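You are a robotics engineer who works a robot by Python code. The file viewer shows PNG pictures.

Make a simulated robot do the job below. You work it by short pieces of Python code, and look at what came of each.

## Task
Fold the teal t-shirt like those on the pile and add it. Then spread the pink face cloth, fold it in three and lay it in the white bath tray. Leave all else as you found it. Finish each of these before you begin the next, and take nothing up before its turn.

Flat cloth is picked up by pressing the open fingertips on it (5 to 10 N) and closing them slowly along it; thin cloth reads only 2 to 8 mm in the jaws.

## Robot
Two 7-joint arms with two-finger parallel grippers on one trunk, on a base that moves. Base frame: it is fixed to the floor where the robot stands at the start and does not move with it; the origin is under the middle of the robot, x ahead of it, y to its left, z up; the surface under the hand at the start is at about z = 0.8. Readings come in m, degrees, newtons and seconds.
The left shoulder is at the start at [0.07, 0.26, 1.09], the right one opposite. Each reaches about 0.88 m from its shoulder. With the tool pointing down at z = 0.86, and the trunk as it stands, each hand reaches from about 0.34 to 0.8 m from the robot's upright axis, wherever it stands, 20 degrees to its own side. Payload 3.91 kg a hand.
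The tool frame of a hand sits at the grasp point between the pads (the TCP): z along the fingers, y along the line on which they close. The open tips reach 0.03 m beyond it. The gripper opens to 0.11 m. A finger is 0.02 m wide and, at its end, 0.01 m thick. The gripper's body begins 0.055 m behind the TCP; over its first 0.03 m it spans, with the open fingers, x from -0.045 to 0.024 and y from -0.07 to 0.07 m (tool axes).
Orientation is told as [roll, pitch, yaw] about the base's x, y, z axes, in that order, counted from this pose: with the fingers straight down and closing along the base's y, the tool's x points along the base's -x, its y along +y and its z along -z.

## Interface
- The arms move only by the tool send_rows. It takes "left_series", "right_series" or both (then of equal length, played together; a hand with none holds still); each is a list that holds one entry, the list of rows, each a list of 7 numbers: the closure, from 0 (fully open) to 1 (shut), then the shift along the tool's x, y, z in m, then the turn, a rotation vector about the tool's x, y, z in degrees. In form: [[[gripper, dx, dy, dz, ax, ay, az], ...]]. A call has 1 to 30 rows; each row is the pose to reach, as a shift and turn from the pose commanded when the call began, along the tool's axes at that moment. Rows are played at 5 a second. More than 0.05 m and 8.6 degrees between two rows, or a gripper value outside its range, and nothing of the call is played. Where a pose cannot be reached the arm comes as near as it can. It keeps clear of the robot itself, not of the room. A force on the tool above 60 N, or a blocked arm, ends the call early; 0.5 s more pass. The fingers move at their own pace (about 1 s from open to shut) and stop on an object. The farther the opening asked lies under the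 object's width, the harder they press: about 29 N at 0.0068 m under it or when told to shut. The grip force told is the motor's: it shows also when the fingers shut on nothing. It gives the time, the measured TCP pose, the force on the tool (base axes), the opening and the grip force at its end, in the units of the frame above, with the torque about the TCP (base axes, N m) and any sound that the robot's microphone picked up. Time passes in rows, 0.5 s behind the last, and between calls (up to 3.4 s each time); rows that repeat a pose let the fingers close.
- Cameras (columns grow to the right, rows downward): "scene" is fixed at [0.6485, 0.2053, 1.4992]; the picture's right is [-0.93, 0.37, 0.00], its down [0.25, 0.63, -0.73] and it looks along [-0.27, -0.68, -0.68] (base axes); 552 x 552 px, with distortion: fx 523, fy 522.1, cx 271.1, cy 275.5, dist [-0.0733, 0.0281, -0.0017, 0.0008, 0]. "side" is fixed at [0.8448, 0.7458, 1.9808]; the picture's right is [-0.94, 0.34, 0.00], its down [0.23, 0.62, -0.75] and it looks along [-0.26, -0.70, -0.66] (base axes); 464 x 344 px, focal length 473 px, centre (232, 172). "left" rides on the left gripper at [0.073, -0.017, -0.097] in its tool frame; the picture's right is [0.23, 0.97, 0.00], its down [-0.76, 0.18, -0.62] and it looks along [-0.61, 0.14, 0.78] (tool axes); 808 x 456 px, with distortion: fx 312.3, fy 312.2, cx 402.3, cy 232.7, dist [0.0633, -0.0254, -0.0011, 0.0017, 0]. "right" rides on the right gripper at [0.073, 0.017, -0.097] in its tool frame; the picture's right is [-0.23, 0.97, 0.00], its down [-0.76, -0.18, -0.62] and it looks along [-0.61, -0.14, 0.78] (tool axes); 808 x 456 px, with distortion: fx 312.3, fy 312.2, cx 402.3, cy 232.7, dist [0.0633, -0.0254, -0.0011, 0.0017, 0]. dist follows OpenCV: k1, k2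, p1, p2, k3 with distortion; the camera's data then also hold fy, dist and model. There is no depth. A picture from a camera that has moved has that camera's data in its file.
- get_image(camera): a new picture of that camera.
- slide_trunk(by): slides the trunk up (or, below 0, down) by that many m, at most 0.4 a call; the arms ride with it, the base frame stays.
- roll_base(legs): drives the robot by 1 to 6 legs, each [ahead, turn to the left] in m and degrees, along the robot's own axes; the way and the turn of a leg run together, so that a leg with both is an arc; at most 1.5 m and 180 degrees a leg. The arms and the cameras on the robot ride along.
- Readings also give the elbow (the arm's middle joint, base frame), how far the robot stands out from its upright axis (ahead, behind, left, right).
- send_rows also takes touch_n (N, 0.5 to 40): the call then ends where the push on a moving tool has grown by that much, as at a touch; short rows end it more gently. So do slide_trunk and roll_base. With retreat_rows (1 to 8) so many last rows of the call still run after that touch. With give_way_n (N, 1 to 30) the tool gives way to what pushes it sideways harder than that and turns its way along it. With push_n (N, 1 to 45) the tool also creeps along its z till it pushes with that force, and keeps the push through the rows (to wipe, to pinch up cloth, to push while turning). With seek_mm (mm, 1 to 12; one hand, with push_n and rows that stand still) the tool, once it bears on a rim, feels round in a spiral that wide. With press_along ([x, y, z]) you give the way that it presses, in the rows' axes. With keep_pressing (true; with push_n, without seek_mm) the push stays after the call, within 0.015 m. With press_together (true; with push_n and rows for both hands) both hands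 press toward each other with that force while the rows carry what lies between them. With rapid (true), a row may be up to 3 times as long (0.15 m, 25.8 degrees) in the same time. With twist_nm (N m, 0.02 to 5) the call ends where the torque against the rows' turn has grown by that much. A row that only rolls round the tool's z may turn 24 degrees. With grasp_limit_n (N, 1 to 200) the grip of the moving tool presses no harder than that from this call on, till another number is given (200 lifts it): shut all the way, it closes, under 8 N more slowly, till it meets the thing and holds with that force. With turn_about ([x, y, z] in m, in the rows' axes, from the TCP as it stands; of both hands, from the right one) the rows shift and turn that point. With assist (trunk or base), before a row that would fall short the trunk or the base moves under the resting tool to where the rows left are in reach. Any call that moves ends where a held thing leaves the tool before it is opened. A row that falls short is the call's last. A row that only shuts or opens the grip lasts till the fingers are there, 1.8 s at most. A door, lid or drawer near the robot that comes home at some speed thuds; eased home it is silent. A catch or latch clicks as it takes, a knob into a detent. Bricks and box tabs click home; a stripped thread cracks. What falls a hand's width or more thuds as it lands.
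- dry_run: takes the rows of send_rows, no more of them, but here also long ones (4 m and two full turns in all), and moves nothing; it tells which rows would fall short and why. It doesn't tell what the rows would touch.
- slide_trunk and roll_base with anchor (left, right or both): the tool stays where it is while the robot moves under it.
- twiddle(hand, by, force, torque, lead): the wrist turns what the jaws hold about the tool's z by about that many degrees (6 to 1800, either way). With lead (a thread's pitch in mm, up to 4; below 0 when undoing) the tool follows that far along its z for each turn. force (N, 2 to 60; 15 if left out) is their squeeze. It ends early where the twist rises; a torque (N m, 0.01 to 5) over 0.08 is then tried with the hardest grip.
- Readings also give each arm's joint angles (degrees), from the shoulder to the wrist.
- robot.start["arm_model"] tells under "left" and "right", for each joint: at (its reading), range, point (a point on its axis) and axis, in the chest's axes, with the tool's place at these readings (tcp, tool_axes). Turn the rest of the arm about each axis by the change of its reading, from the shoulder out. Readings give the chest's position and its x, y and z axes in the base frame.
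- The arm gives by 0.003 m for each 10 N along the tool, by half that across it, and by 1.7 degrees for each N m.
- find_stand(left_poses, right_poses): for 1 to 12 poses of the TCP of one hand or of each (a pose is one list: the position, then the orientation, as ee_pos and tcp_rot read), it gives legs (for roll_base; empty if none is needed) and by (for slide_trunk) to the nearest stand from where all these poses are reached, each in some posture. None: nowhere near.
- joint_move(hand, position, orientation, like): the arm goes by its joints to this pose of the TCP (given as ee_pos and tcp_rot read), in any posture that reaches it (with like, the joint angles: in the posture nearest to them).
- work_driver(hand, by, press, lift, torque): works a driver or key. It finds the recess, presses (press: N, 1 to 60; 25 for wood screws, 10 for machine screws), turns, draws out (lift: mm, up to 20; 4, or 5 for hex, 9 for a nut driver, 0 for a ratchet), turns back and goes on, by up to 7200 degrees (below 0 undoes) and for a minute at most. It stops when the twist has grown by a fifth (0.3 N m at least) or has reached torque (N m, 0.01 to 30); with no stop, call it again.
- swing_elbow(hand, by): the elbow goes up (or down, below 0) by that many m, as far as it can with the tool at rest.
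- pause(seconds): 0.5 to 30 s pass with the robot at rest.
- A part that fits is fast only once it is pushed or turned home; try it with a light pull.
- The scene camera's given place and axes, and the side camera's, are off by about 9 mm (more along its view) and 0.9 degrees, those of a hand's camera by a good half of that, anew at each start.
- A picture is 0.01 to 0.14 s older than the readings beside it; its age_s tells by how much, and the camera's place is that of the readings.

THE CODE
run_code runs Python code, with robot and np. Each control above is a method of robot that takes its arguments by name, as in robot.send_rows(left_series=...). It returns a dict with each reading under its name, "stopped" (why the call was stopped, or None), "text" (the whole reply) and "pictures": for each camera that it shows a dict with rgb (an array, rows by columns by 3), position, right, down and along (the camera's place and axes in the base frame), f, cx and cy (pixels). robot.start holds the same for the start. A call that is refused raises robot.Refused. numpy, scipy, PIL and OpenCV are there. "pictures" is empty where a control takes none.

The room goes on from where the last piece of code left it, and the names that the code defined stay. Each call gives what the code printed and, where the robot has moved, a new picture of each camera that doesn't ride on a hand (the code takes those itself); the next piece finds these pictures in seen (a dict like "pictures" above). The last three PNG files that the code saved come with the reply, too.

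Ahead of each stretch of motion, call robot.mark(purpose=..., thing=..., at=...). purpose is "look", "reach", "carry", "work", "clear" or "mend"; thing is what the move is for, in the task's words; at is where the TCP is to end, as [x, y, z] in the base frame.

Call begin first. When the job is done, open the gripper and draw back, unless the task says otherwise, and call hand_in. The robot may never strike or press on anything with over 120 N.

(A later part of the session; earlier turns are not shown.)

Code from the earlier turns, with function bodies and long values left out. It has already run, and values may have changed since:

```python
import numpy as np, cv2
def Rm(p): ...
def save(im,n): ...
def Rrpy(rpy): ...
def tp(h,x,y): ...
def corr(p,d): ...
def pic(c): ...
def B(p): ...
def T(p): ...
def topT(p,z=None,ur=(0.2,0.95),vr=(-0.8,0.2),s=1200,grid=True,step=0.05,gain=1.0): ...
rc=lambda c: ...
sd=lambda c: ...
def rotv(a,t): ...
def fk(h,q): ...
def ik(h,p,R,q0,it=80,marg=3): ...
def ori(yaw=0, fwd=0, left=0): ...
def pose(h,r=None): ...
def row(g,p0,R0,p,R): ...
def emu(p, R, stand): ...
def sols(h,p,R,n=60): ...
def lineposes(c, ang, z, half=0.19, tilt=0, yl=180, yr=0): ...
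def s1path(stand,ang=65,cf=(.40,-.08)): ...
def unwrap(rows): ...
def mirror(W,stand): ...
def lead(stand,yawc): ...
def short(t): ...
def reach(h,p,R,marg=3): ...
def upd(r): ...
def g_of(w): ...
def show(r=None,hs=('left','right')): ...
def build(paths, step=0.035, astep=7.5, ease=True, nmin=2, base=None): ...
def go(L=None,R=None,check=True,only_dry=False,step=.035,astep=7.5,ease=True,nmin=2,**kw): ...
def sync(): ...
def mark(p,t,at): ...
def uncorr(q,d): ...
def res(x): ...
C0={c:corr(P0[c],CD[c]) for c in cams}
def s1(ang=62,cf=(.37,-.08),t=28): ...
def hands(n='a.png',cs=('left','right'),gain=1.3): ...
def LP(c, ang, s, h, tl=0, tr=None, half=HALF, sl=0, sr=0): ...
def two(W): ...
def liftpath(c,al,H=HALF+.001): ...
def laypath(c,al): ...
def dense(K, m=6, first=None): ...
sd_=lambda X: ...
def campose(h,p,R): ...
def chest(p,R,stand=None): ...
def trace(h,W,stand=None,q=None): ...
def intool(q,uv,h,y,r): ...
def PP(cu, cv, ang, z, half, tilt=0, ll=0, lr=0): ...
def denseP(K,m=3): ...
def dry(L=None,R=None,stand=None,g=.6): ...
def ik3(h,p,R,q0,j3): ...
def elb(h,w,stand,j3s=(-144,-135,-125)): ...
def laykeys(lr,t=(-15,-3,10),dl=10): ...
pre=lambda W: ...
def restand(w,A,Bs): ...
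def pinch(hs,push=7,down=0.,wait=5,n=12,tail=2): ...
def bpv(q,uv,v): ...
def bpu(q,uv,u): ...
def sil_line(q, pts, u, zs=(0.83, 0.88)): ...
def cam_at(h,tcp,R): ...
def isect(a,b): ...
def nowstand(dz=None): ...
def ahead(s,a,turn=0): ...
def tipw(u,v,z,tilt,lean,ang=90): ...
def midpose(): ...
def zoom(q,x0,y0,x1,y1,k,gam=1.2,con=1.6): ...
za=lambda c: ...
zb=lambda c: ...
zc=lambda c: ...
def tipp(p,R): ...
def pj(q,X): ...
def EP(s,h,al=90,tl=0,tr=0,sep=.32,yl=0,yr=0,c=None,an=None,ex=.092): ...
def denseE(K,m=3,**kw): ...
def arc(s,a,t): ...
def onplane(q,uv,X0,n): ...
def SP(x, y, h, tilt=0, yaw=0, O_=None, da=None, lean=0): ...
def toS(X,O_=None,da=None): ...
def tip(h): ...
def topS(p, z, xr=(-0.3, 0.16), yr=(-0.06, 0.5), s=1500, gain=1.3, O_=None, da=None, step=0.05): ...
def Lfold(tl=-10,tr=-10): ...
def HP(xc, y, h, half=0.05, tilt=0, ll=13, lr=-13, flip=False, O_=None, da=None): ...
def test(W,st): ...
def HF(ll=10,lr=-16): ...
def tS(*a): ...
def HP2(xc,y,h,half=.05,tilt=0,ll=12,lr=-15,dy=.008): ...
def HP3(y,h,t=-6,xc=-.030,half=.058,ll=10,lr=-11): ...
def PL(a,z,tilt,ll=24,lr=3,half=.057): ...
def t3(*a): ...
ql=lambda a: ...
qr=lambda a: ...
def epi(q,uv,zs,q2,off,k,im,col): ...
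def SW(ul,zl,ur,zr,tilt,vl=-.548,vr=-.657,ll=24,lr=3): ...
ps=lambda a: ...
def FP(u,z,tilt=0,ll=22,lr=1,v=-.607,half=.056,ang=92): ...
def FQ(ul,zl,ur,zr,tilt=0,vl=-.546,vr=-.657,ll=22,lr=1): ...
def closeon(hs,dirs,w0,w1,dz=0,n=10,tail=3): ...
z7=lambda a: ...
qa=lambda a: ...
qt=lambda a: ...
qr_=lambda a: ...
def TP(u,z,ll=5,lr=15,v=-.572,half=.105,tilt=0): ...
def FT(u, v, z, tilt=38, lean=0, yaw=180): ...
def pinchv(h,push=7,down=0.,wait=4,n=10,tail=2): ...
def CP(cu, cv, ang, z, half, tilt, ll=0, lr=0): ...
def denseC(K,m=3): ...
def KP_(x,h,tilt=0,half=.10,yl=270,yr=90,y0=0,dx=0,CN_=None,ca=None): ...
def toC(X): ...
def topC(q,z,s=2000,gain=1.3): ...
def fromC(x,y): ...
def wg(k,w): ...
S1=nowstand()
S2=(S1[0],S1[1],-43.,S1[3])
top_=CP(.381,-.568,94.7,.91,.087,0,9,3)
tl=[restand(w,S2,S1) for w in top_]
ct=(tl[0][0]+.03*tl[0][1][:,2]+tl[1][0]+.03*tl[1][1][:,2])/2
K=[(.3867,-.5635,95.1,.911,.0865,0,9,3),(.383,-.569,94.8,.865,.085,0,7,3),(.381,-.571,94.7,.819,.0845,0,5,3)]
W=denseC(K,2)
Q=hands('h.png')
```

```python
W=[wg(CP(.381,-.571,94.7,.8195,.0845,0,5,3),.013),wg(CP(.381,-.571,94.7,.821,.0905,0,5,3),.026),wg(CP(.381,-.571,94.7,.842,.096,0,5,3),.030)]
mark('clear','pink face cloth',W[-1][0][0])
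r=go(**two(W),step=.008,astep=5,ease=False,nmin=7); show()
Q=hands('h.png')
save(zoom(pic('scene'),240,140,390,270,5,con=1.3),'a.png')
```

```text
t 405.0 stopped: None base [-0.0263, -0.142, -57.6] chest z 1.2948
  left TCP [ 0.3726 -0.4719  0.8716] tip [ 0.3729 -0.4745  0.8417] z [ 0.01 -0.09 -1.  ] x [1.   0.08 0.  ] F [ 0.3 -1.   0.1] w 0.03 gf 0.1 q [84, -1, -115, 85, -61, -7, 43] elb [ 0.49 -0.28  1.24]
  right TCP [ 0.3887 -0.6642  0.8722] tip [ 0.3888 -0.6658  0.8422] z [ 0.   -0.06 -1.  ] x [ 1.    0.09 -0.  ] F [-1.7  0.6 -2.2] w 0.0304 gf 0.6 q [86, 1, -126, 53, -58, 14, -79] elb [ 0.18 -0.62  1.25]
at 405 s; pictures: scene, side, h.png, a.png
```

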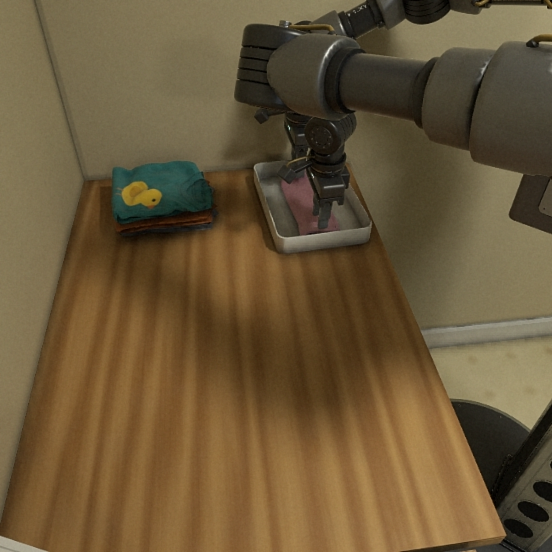

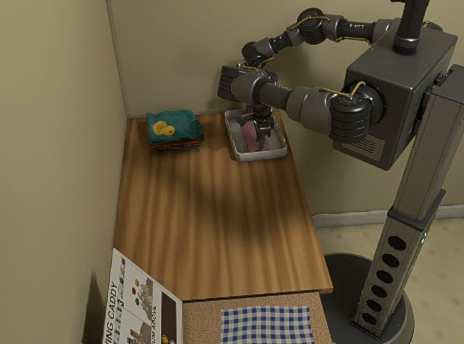

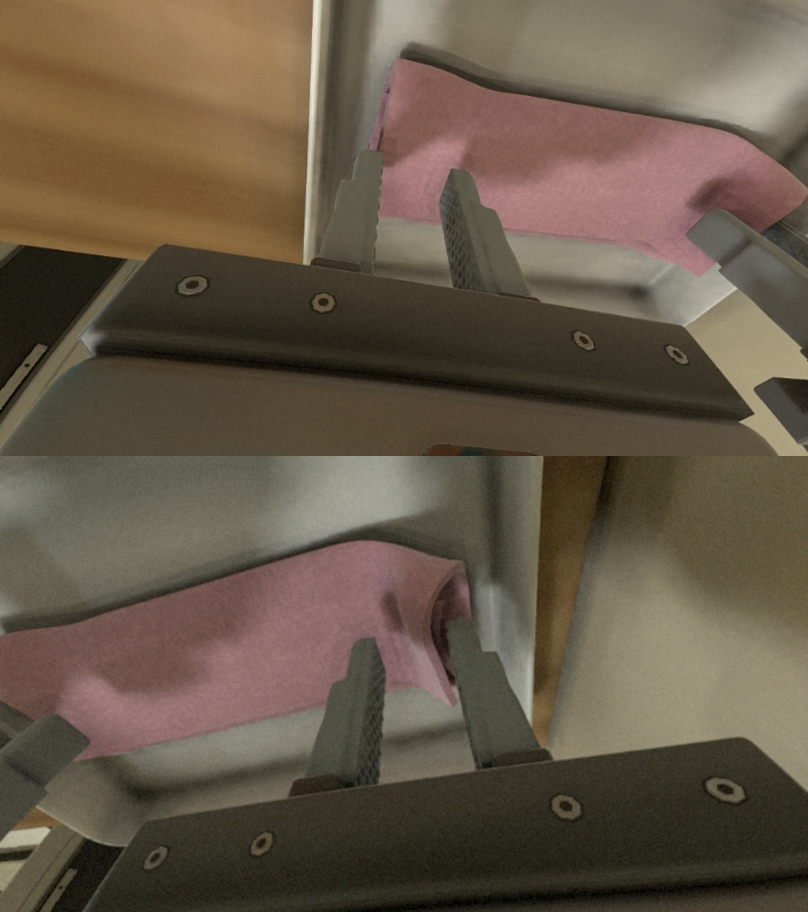

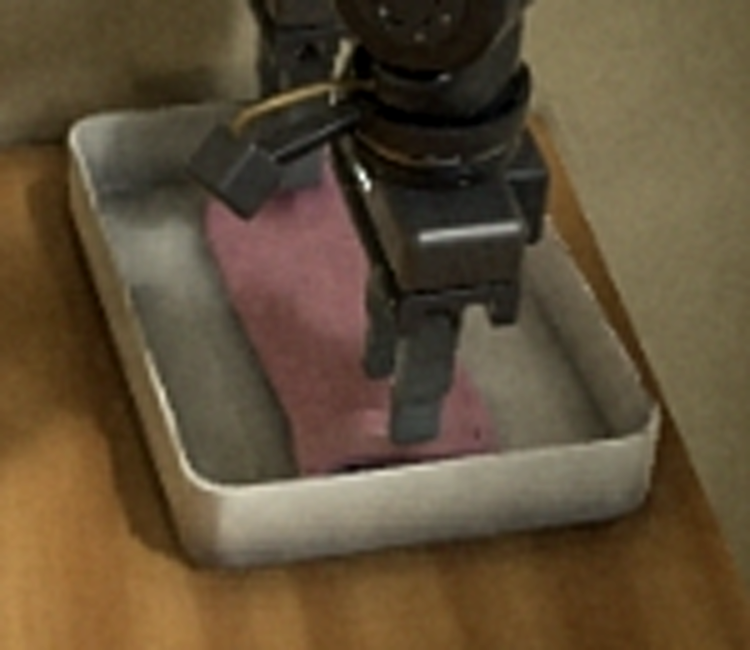

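```python
W=[wg(CP(.381,-.571,94.7,.865,.099,0,5,4),.032),wg(CP(.381,-.565,94.7,.90,.10,0,5,4),.04)]
mark('clear','pink face cloth',W[-1][0][0])
r=go(**two(W),step=.015,astep=5,nmin=4); show()
Q=hands('h.png')
save(zoom(pic('scene'),240,140,390,270,5,con=1.3),'a.png')
save(np.hstack([topT(Q['left'],.818,(.24,.52),(-.76,-.38),1800,gain=1.3),topT(Q['right'],.818,(.24,.52),(-.76,-.38),1800,gain=1.3)]),'b.png')
```

```text
t 407.3 stopped: None base [-0.0263, -0.142, -57.6] chest z 1.2935
  left TCP [ 0.3728 -0.4624  0.9292] tip [ 0.3731 -0.4651  0.8993] z [ 0.01 -0.09 -1.  ] x [1.   0.08 0.  ] F [ 0.3 -0.8  0. ] w 0.04 gf 0.0 q [90, 1, -112, 93, -65, -5, 49] elb [ 0.5  -0.27  1.28]
  right TCP [ 0.3889 -0.6617  0.9301] tip [ 0.3891 -0.6638  0.9002] z [ 0.01 -0.07 -1.  ] x [ 1.    0.09 -0.  ] F [-1.6  0.6 -2.5] w 0.0404 gf 0.1 q [92, 3, -123, 61, -62, 13, -76] elb [ 0.17 -0.64  1.29]
at 407 s; pictures: scene, side, h.png, a.png, b.png
```

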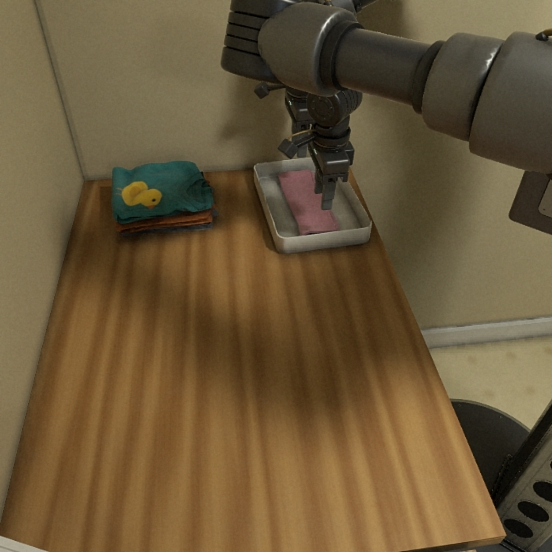

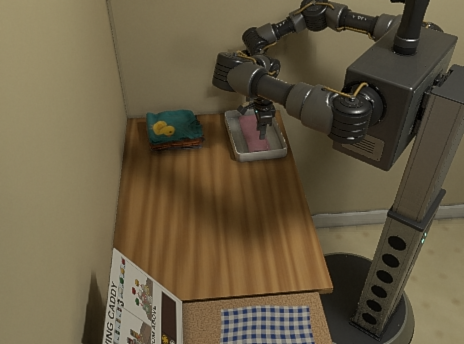

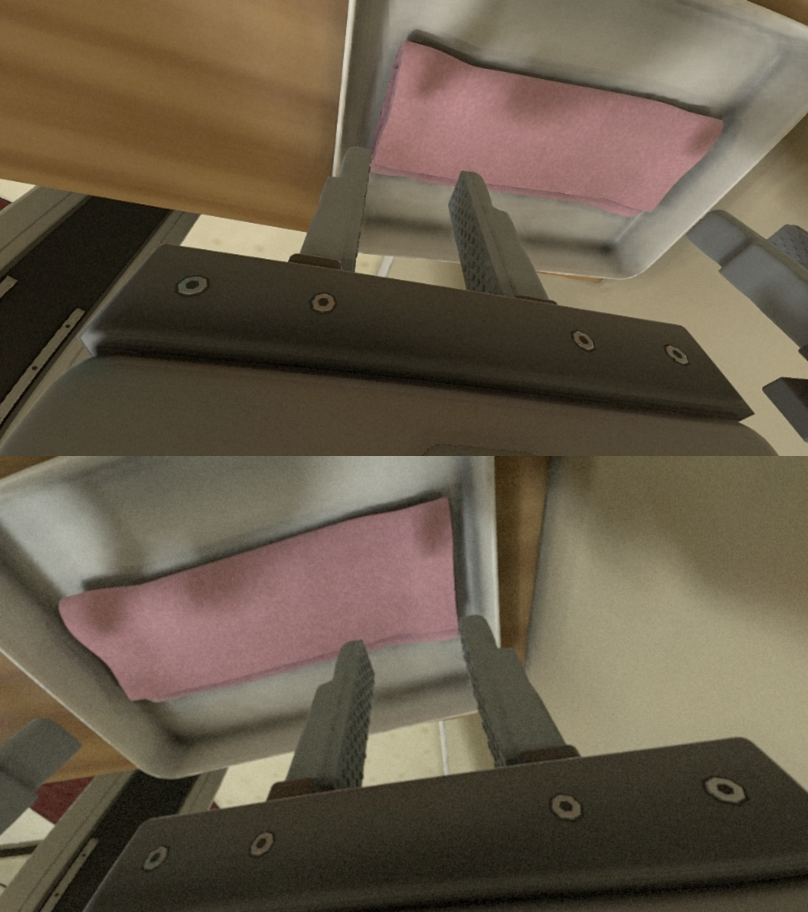

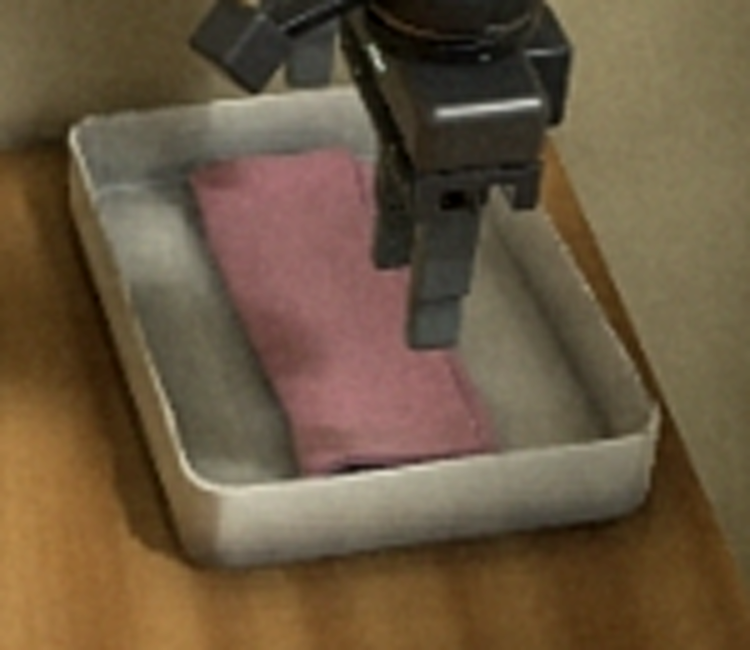

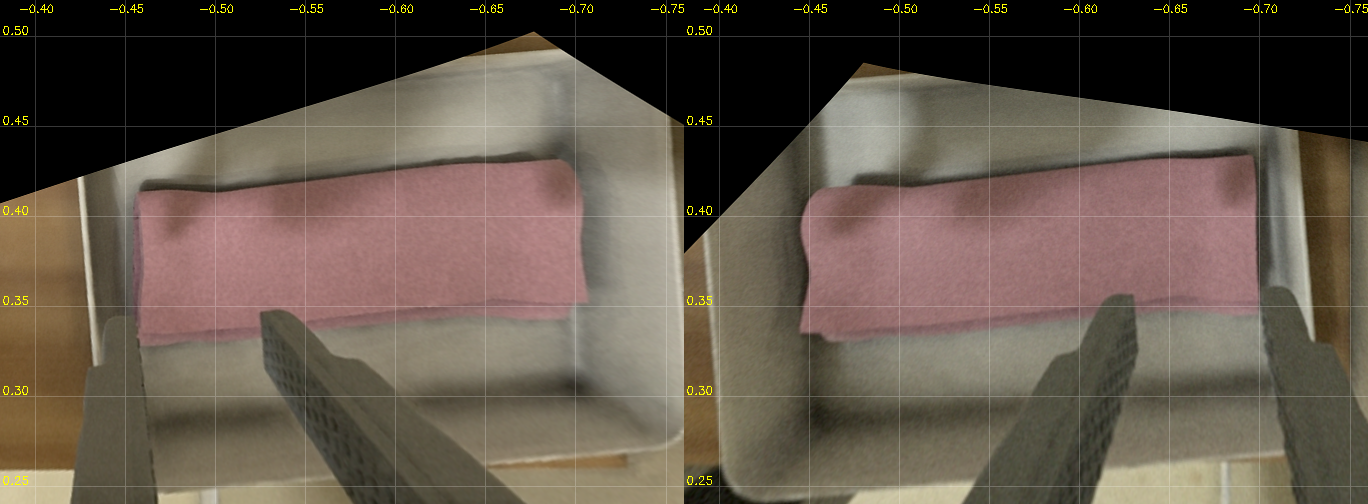

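```python
S2=nowstand()
W=[[FT(.385,-.41,.945,0,5,180)+(g_of(.06),),FT(.405,-.615,.945,0,4,180)+(g_of(.06),)],
   [FT(.40,-.25,.99,0,5,165)+(0.,),FT(.42,-.49,.99,0,3,165)+(0.,)]]
for w in W: print(elb('right',w[1],S2,(-135,-123,-110)))
go(**two(W),only_dry=True)
```

```text
[-0.6, -0.614, -0.624]
[-0.524, -0.549, -0.567]
rows 8 DRY: every row is in reach
at 407 s; pictures: scene, side
```

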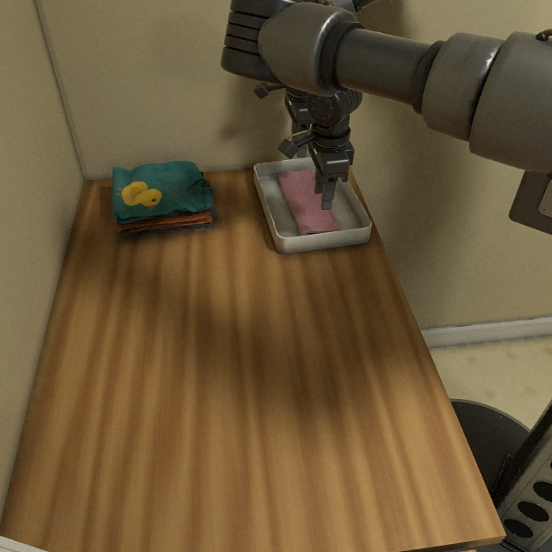

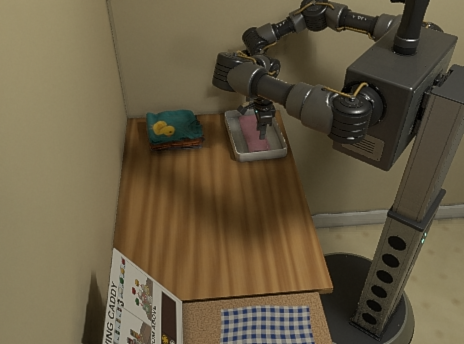

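```python
mark('clear','pink face cloth',W[-1][0][0])
r=go(**two(W)); show()
Q=hands('h.png');S=pic('scene');D=pic('side')
save(np.vstack([zoom(S,90,135,390,270,4,con=1.2),zoom(C0['scene'],90,135,390,270,4,con=1.2)]),'a.png')
save(np.hstack([D['rgb'],C0['side']['rgb']]),'b.png')
```

```text
t 410.2 stopped: None base [-0.0263, -0.142, -57.6] chest z 1.2948
  left TCP [ 0.4017 -0.2468  1.0195] tip [ 0.401  -0.2494  0.9896] z [-0.02 -0.09 -1.  ] x [ 0.97 -0.26  0.  ] F [ 0.4 -0.9  0.1] w 0.11 gf 0.1 q [103, 30, -112, 142, -68, -8, 46] elb [ 0.59 -0.1   1.36]
  right TCP [ 0.4205 -0.4883  1.0195] tip [ 0.4201 -0.4899  0.9895] z [-0.01 -0.05 -1.  ] x [ 0.97 -0.26  0.  ] F [-2.   0.9 -2.6] w 0.1096 gf 0.0 q [102, -9, -114, 75, -71, 16, -33] elb [ 0.21 -0.56  1.36]
at 410 s; pictures: scene, side, h.png, a.png, b.png
```

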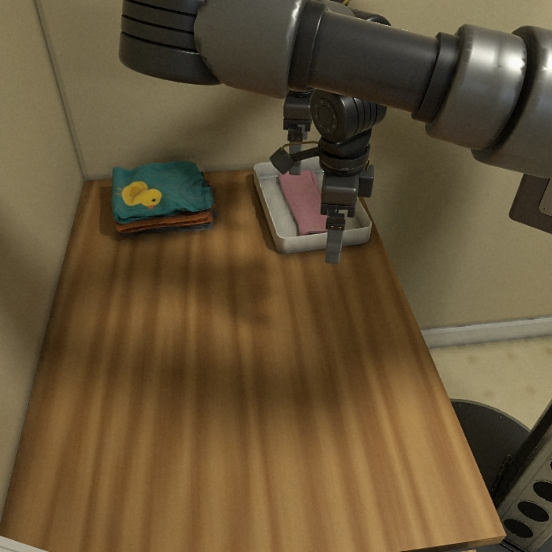

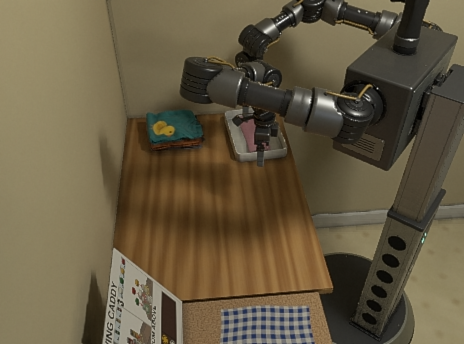

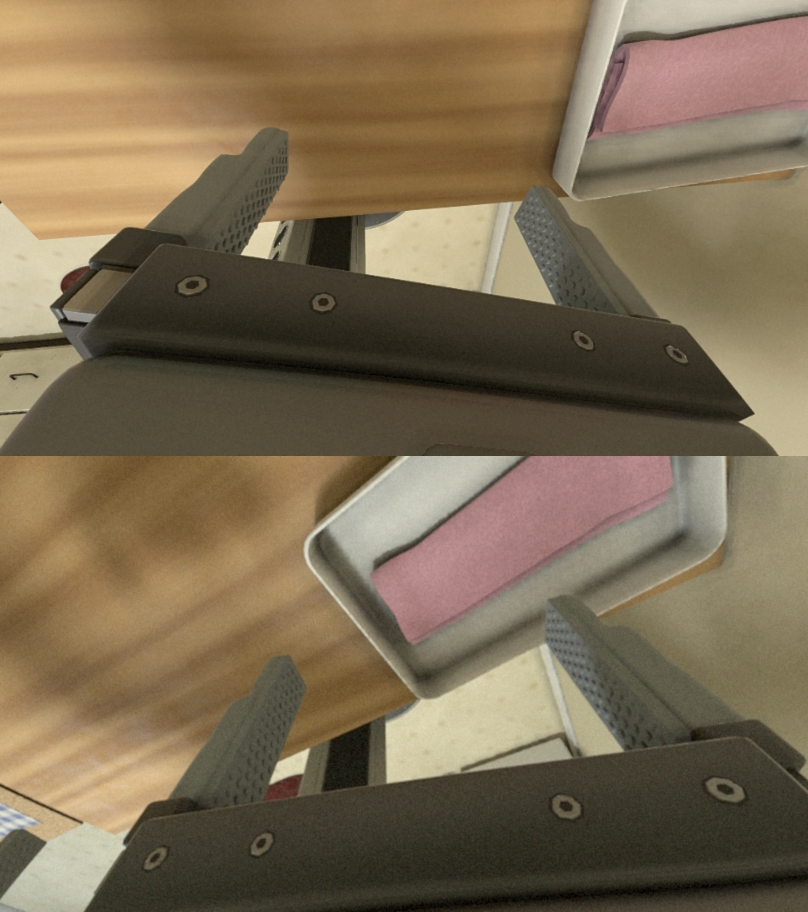

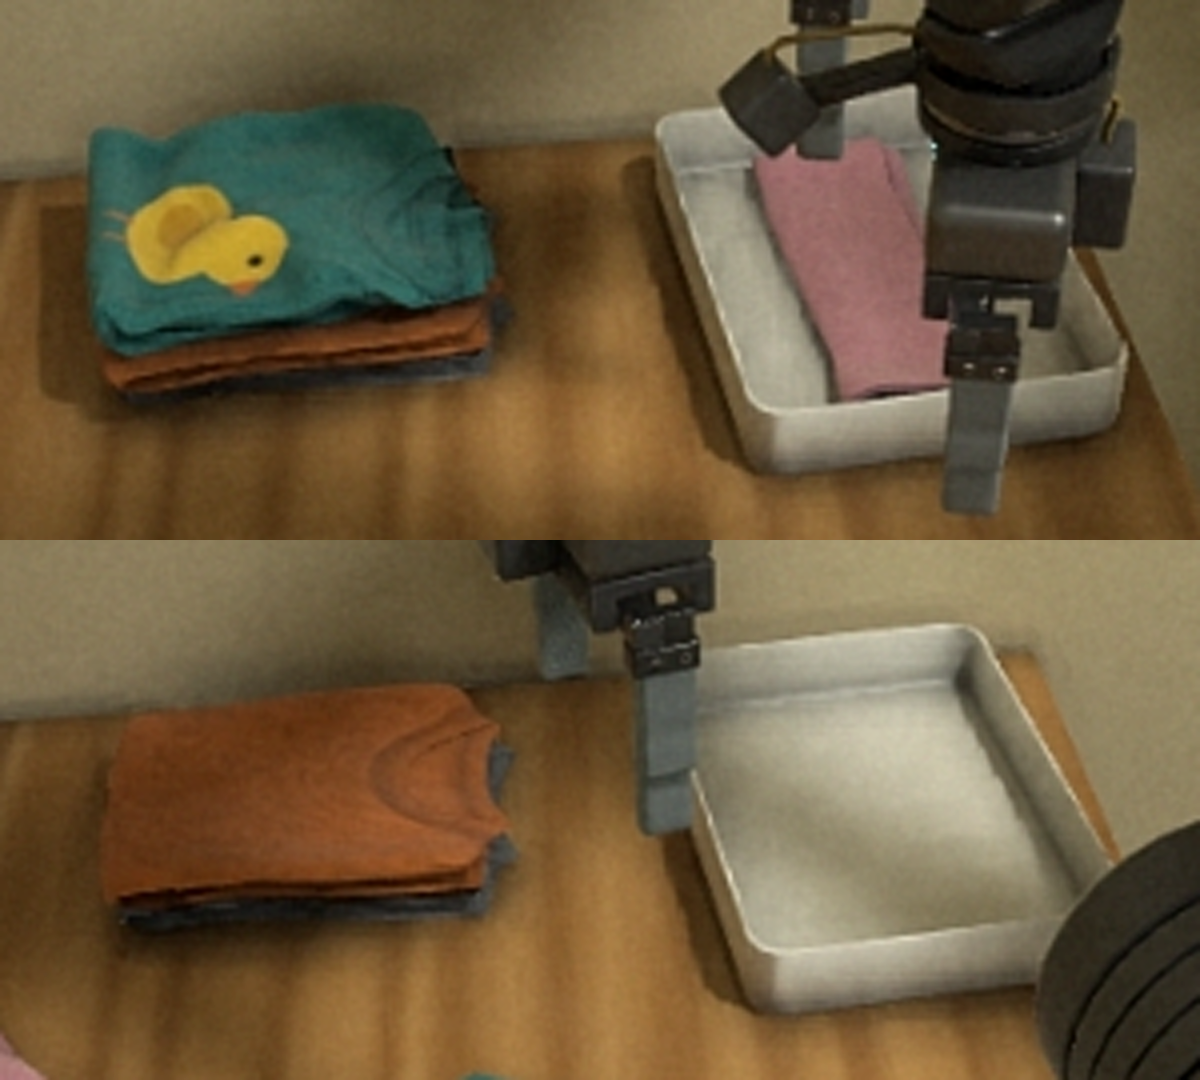

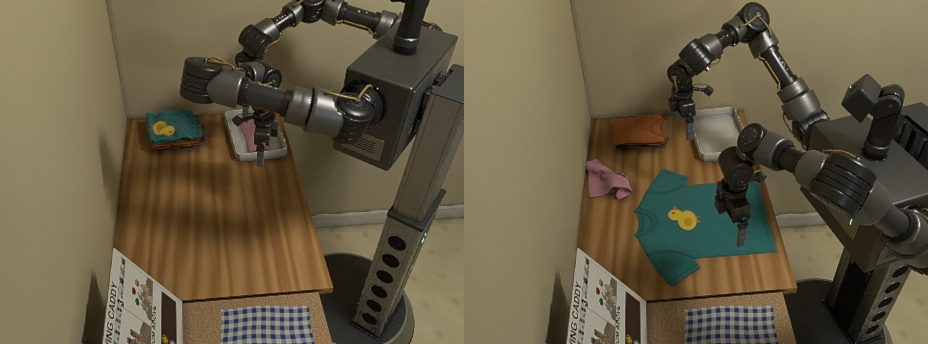

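Request:
hand_in()

```text
Handed in.
```

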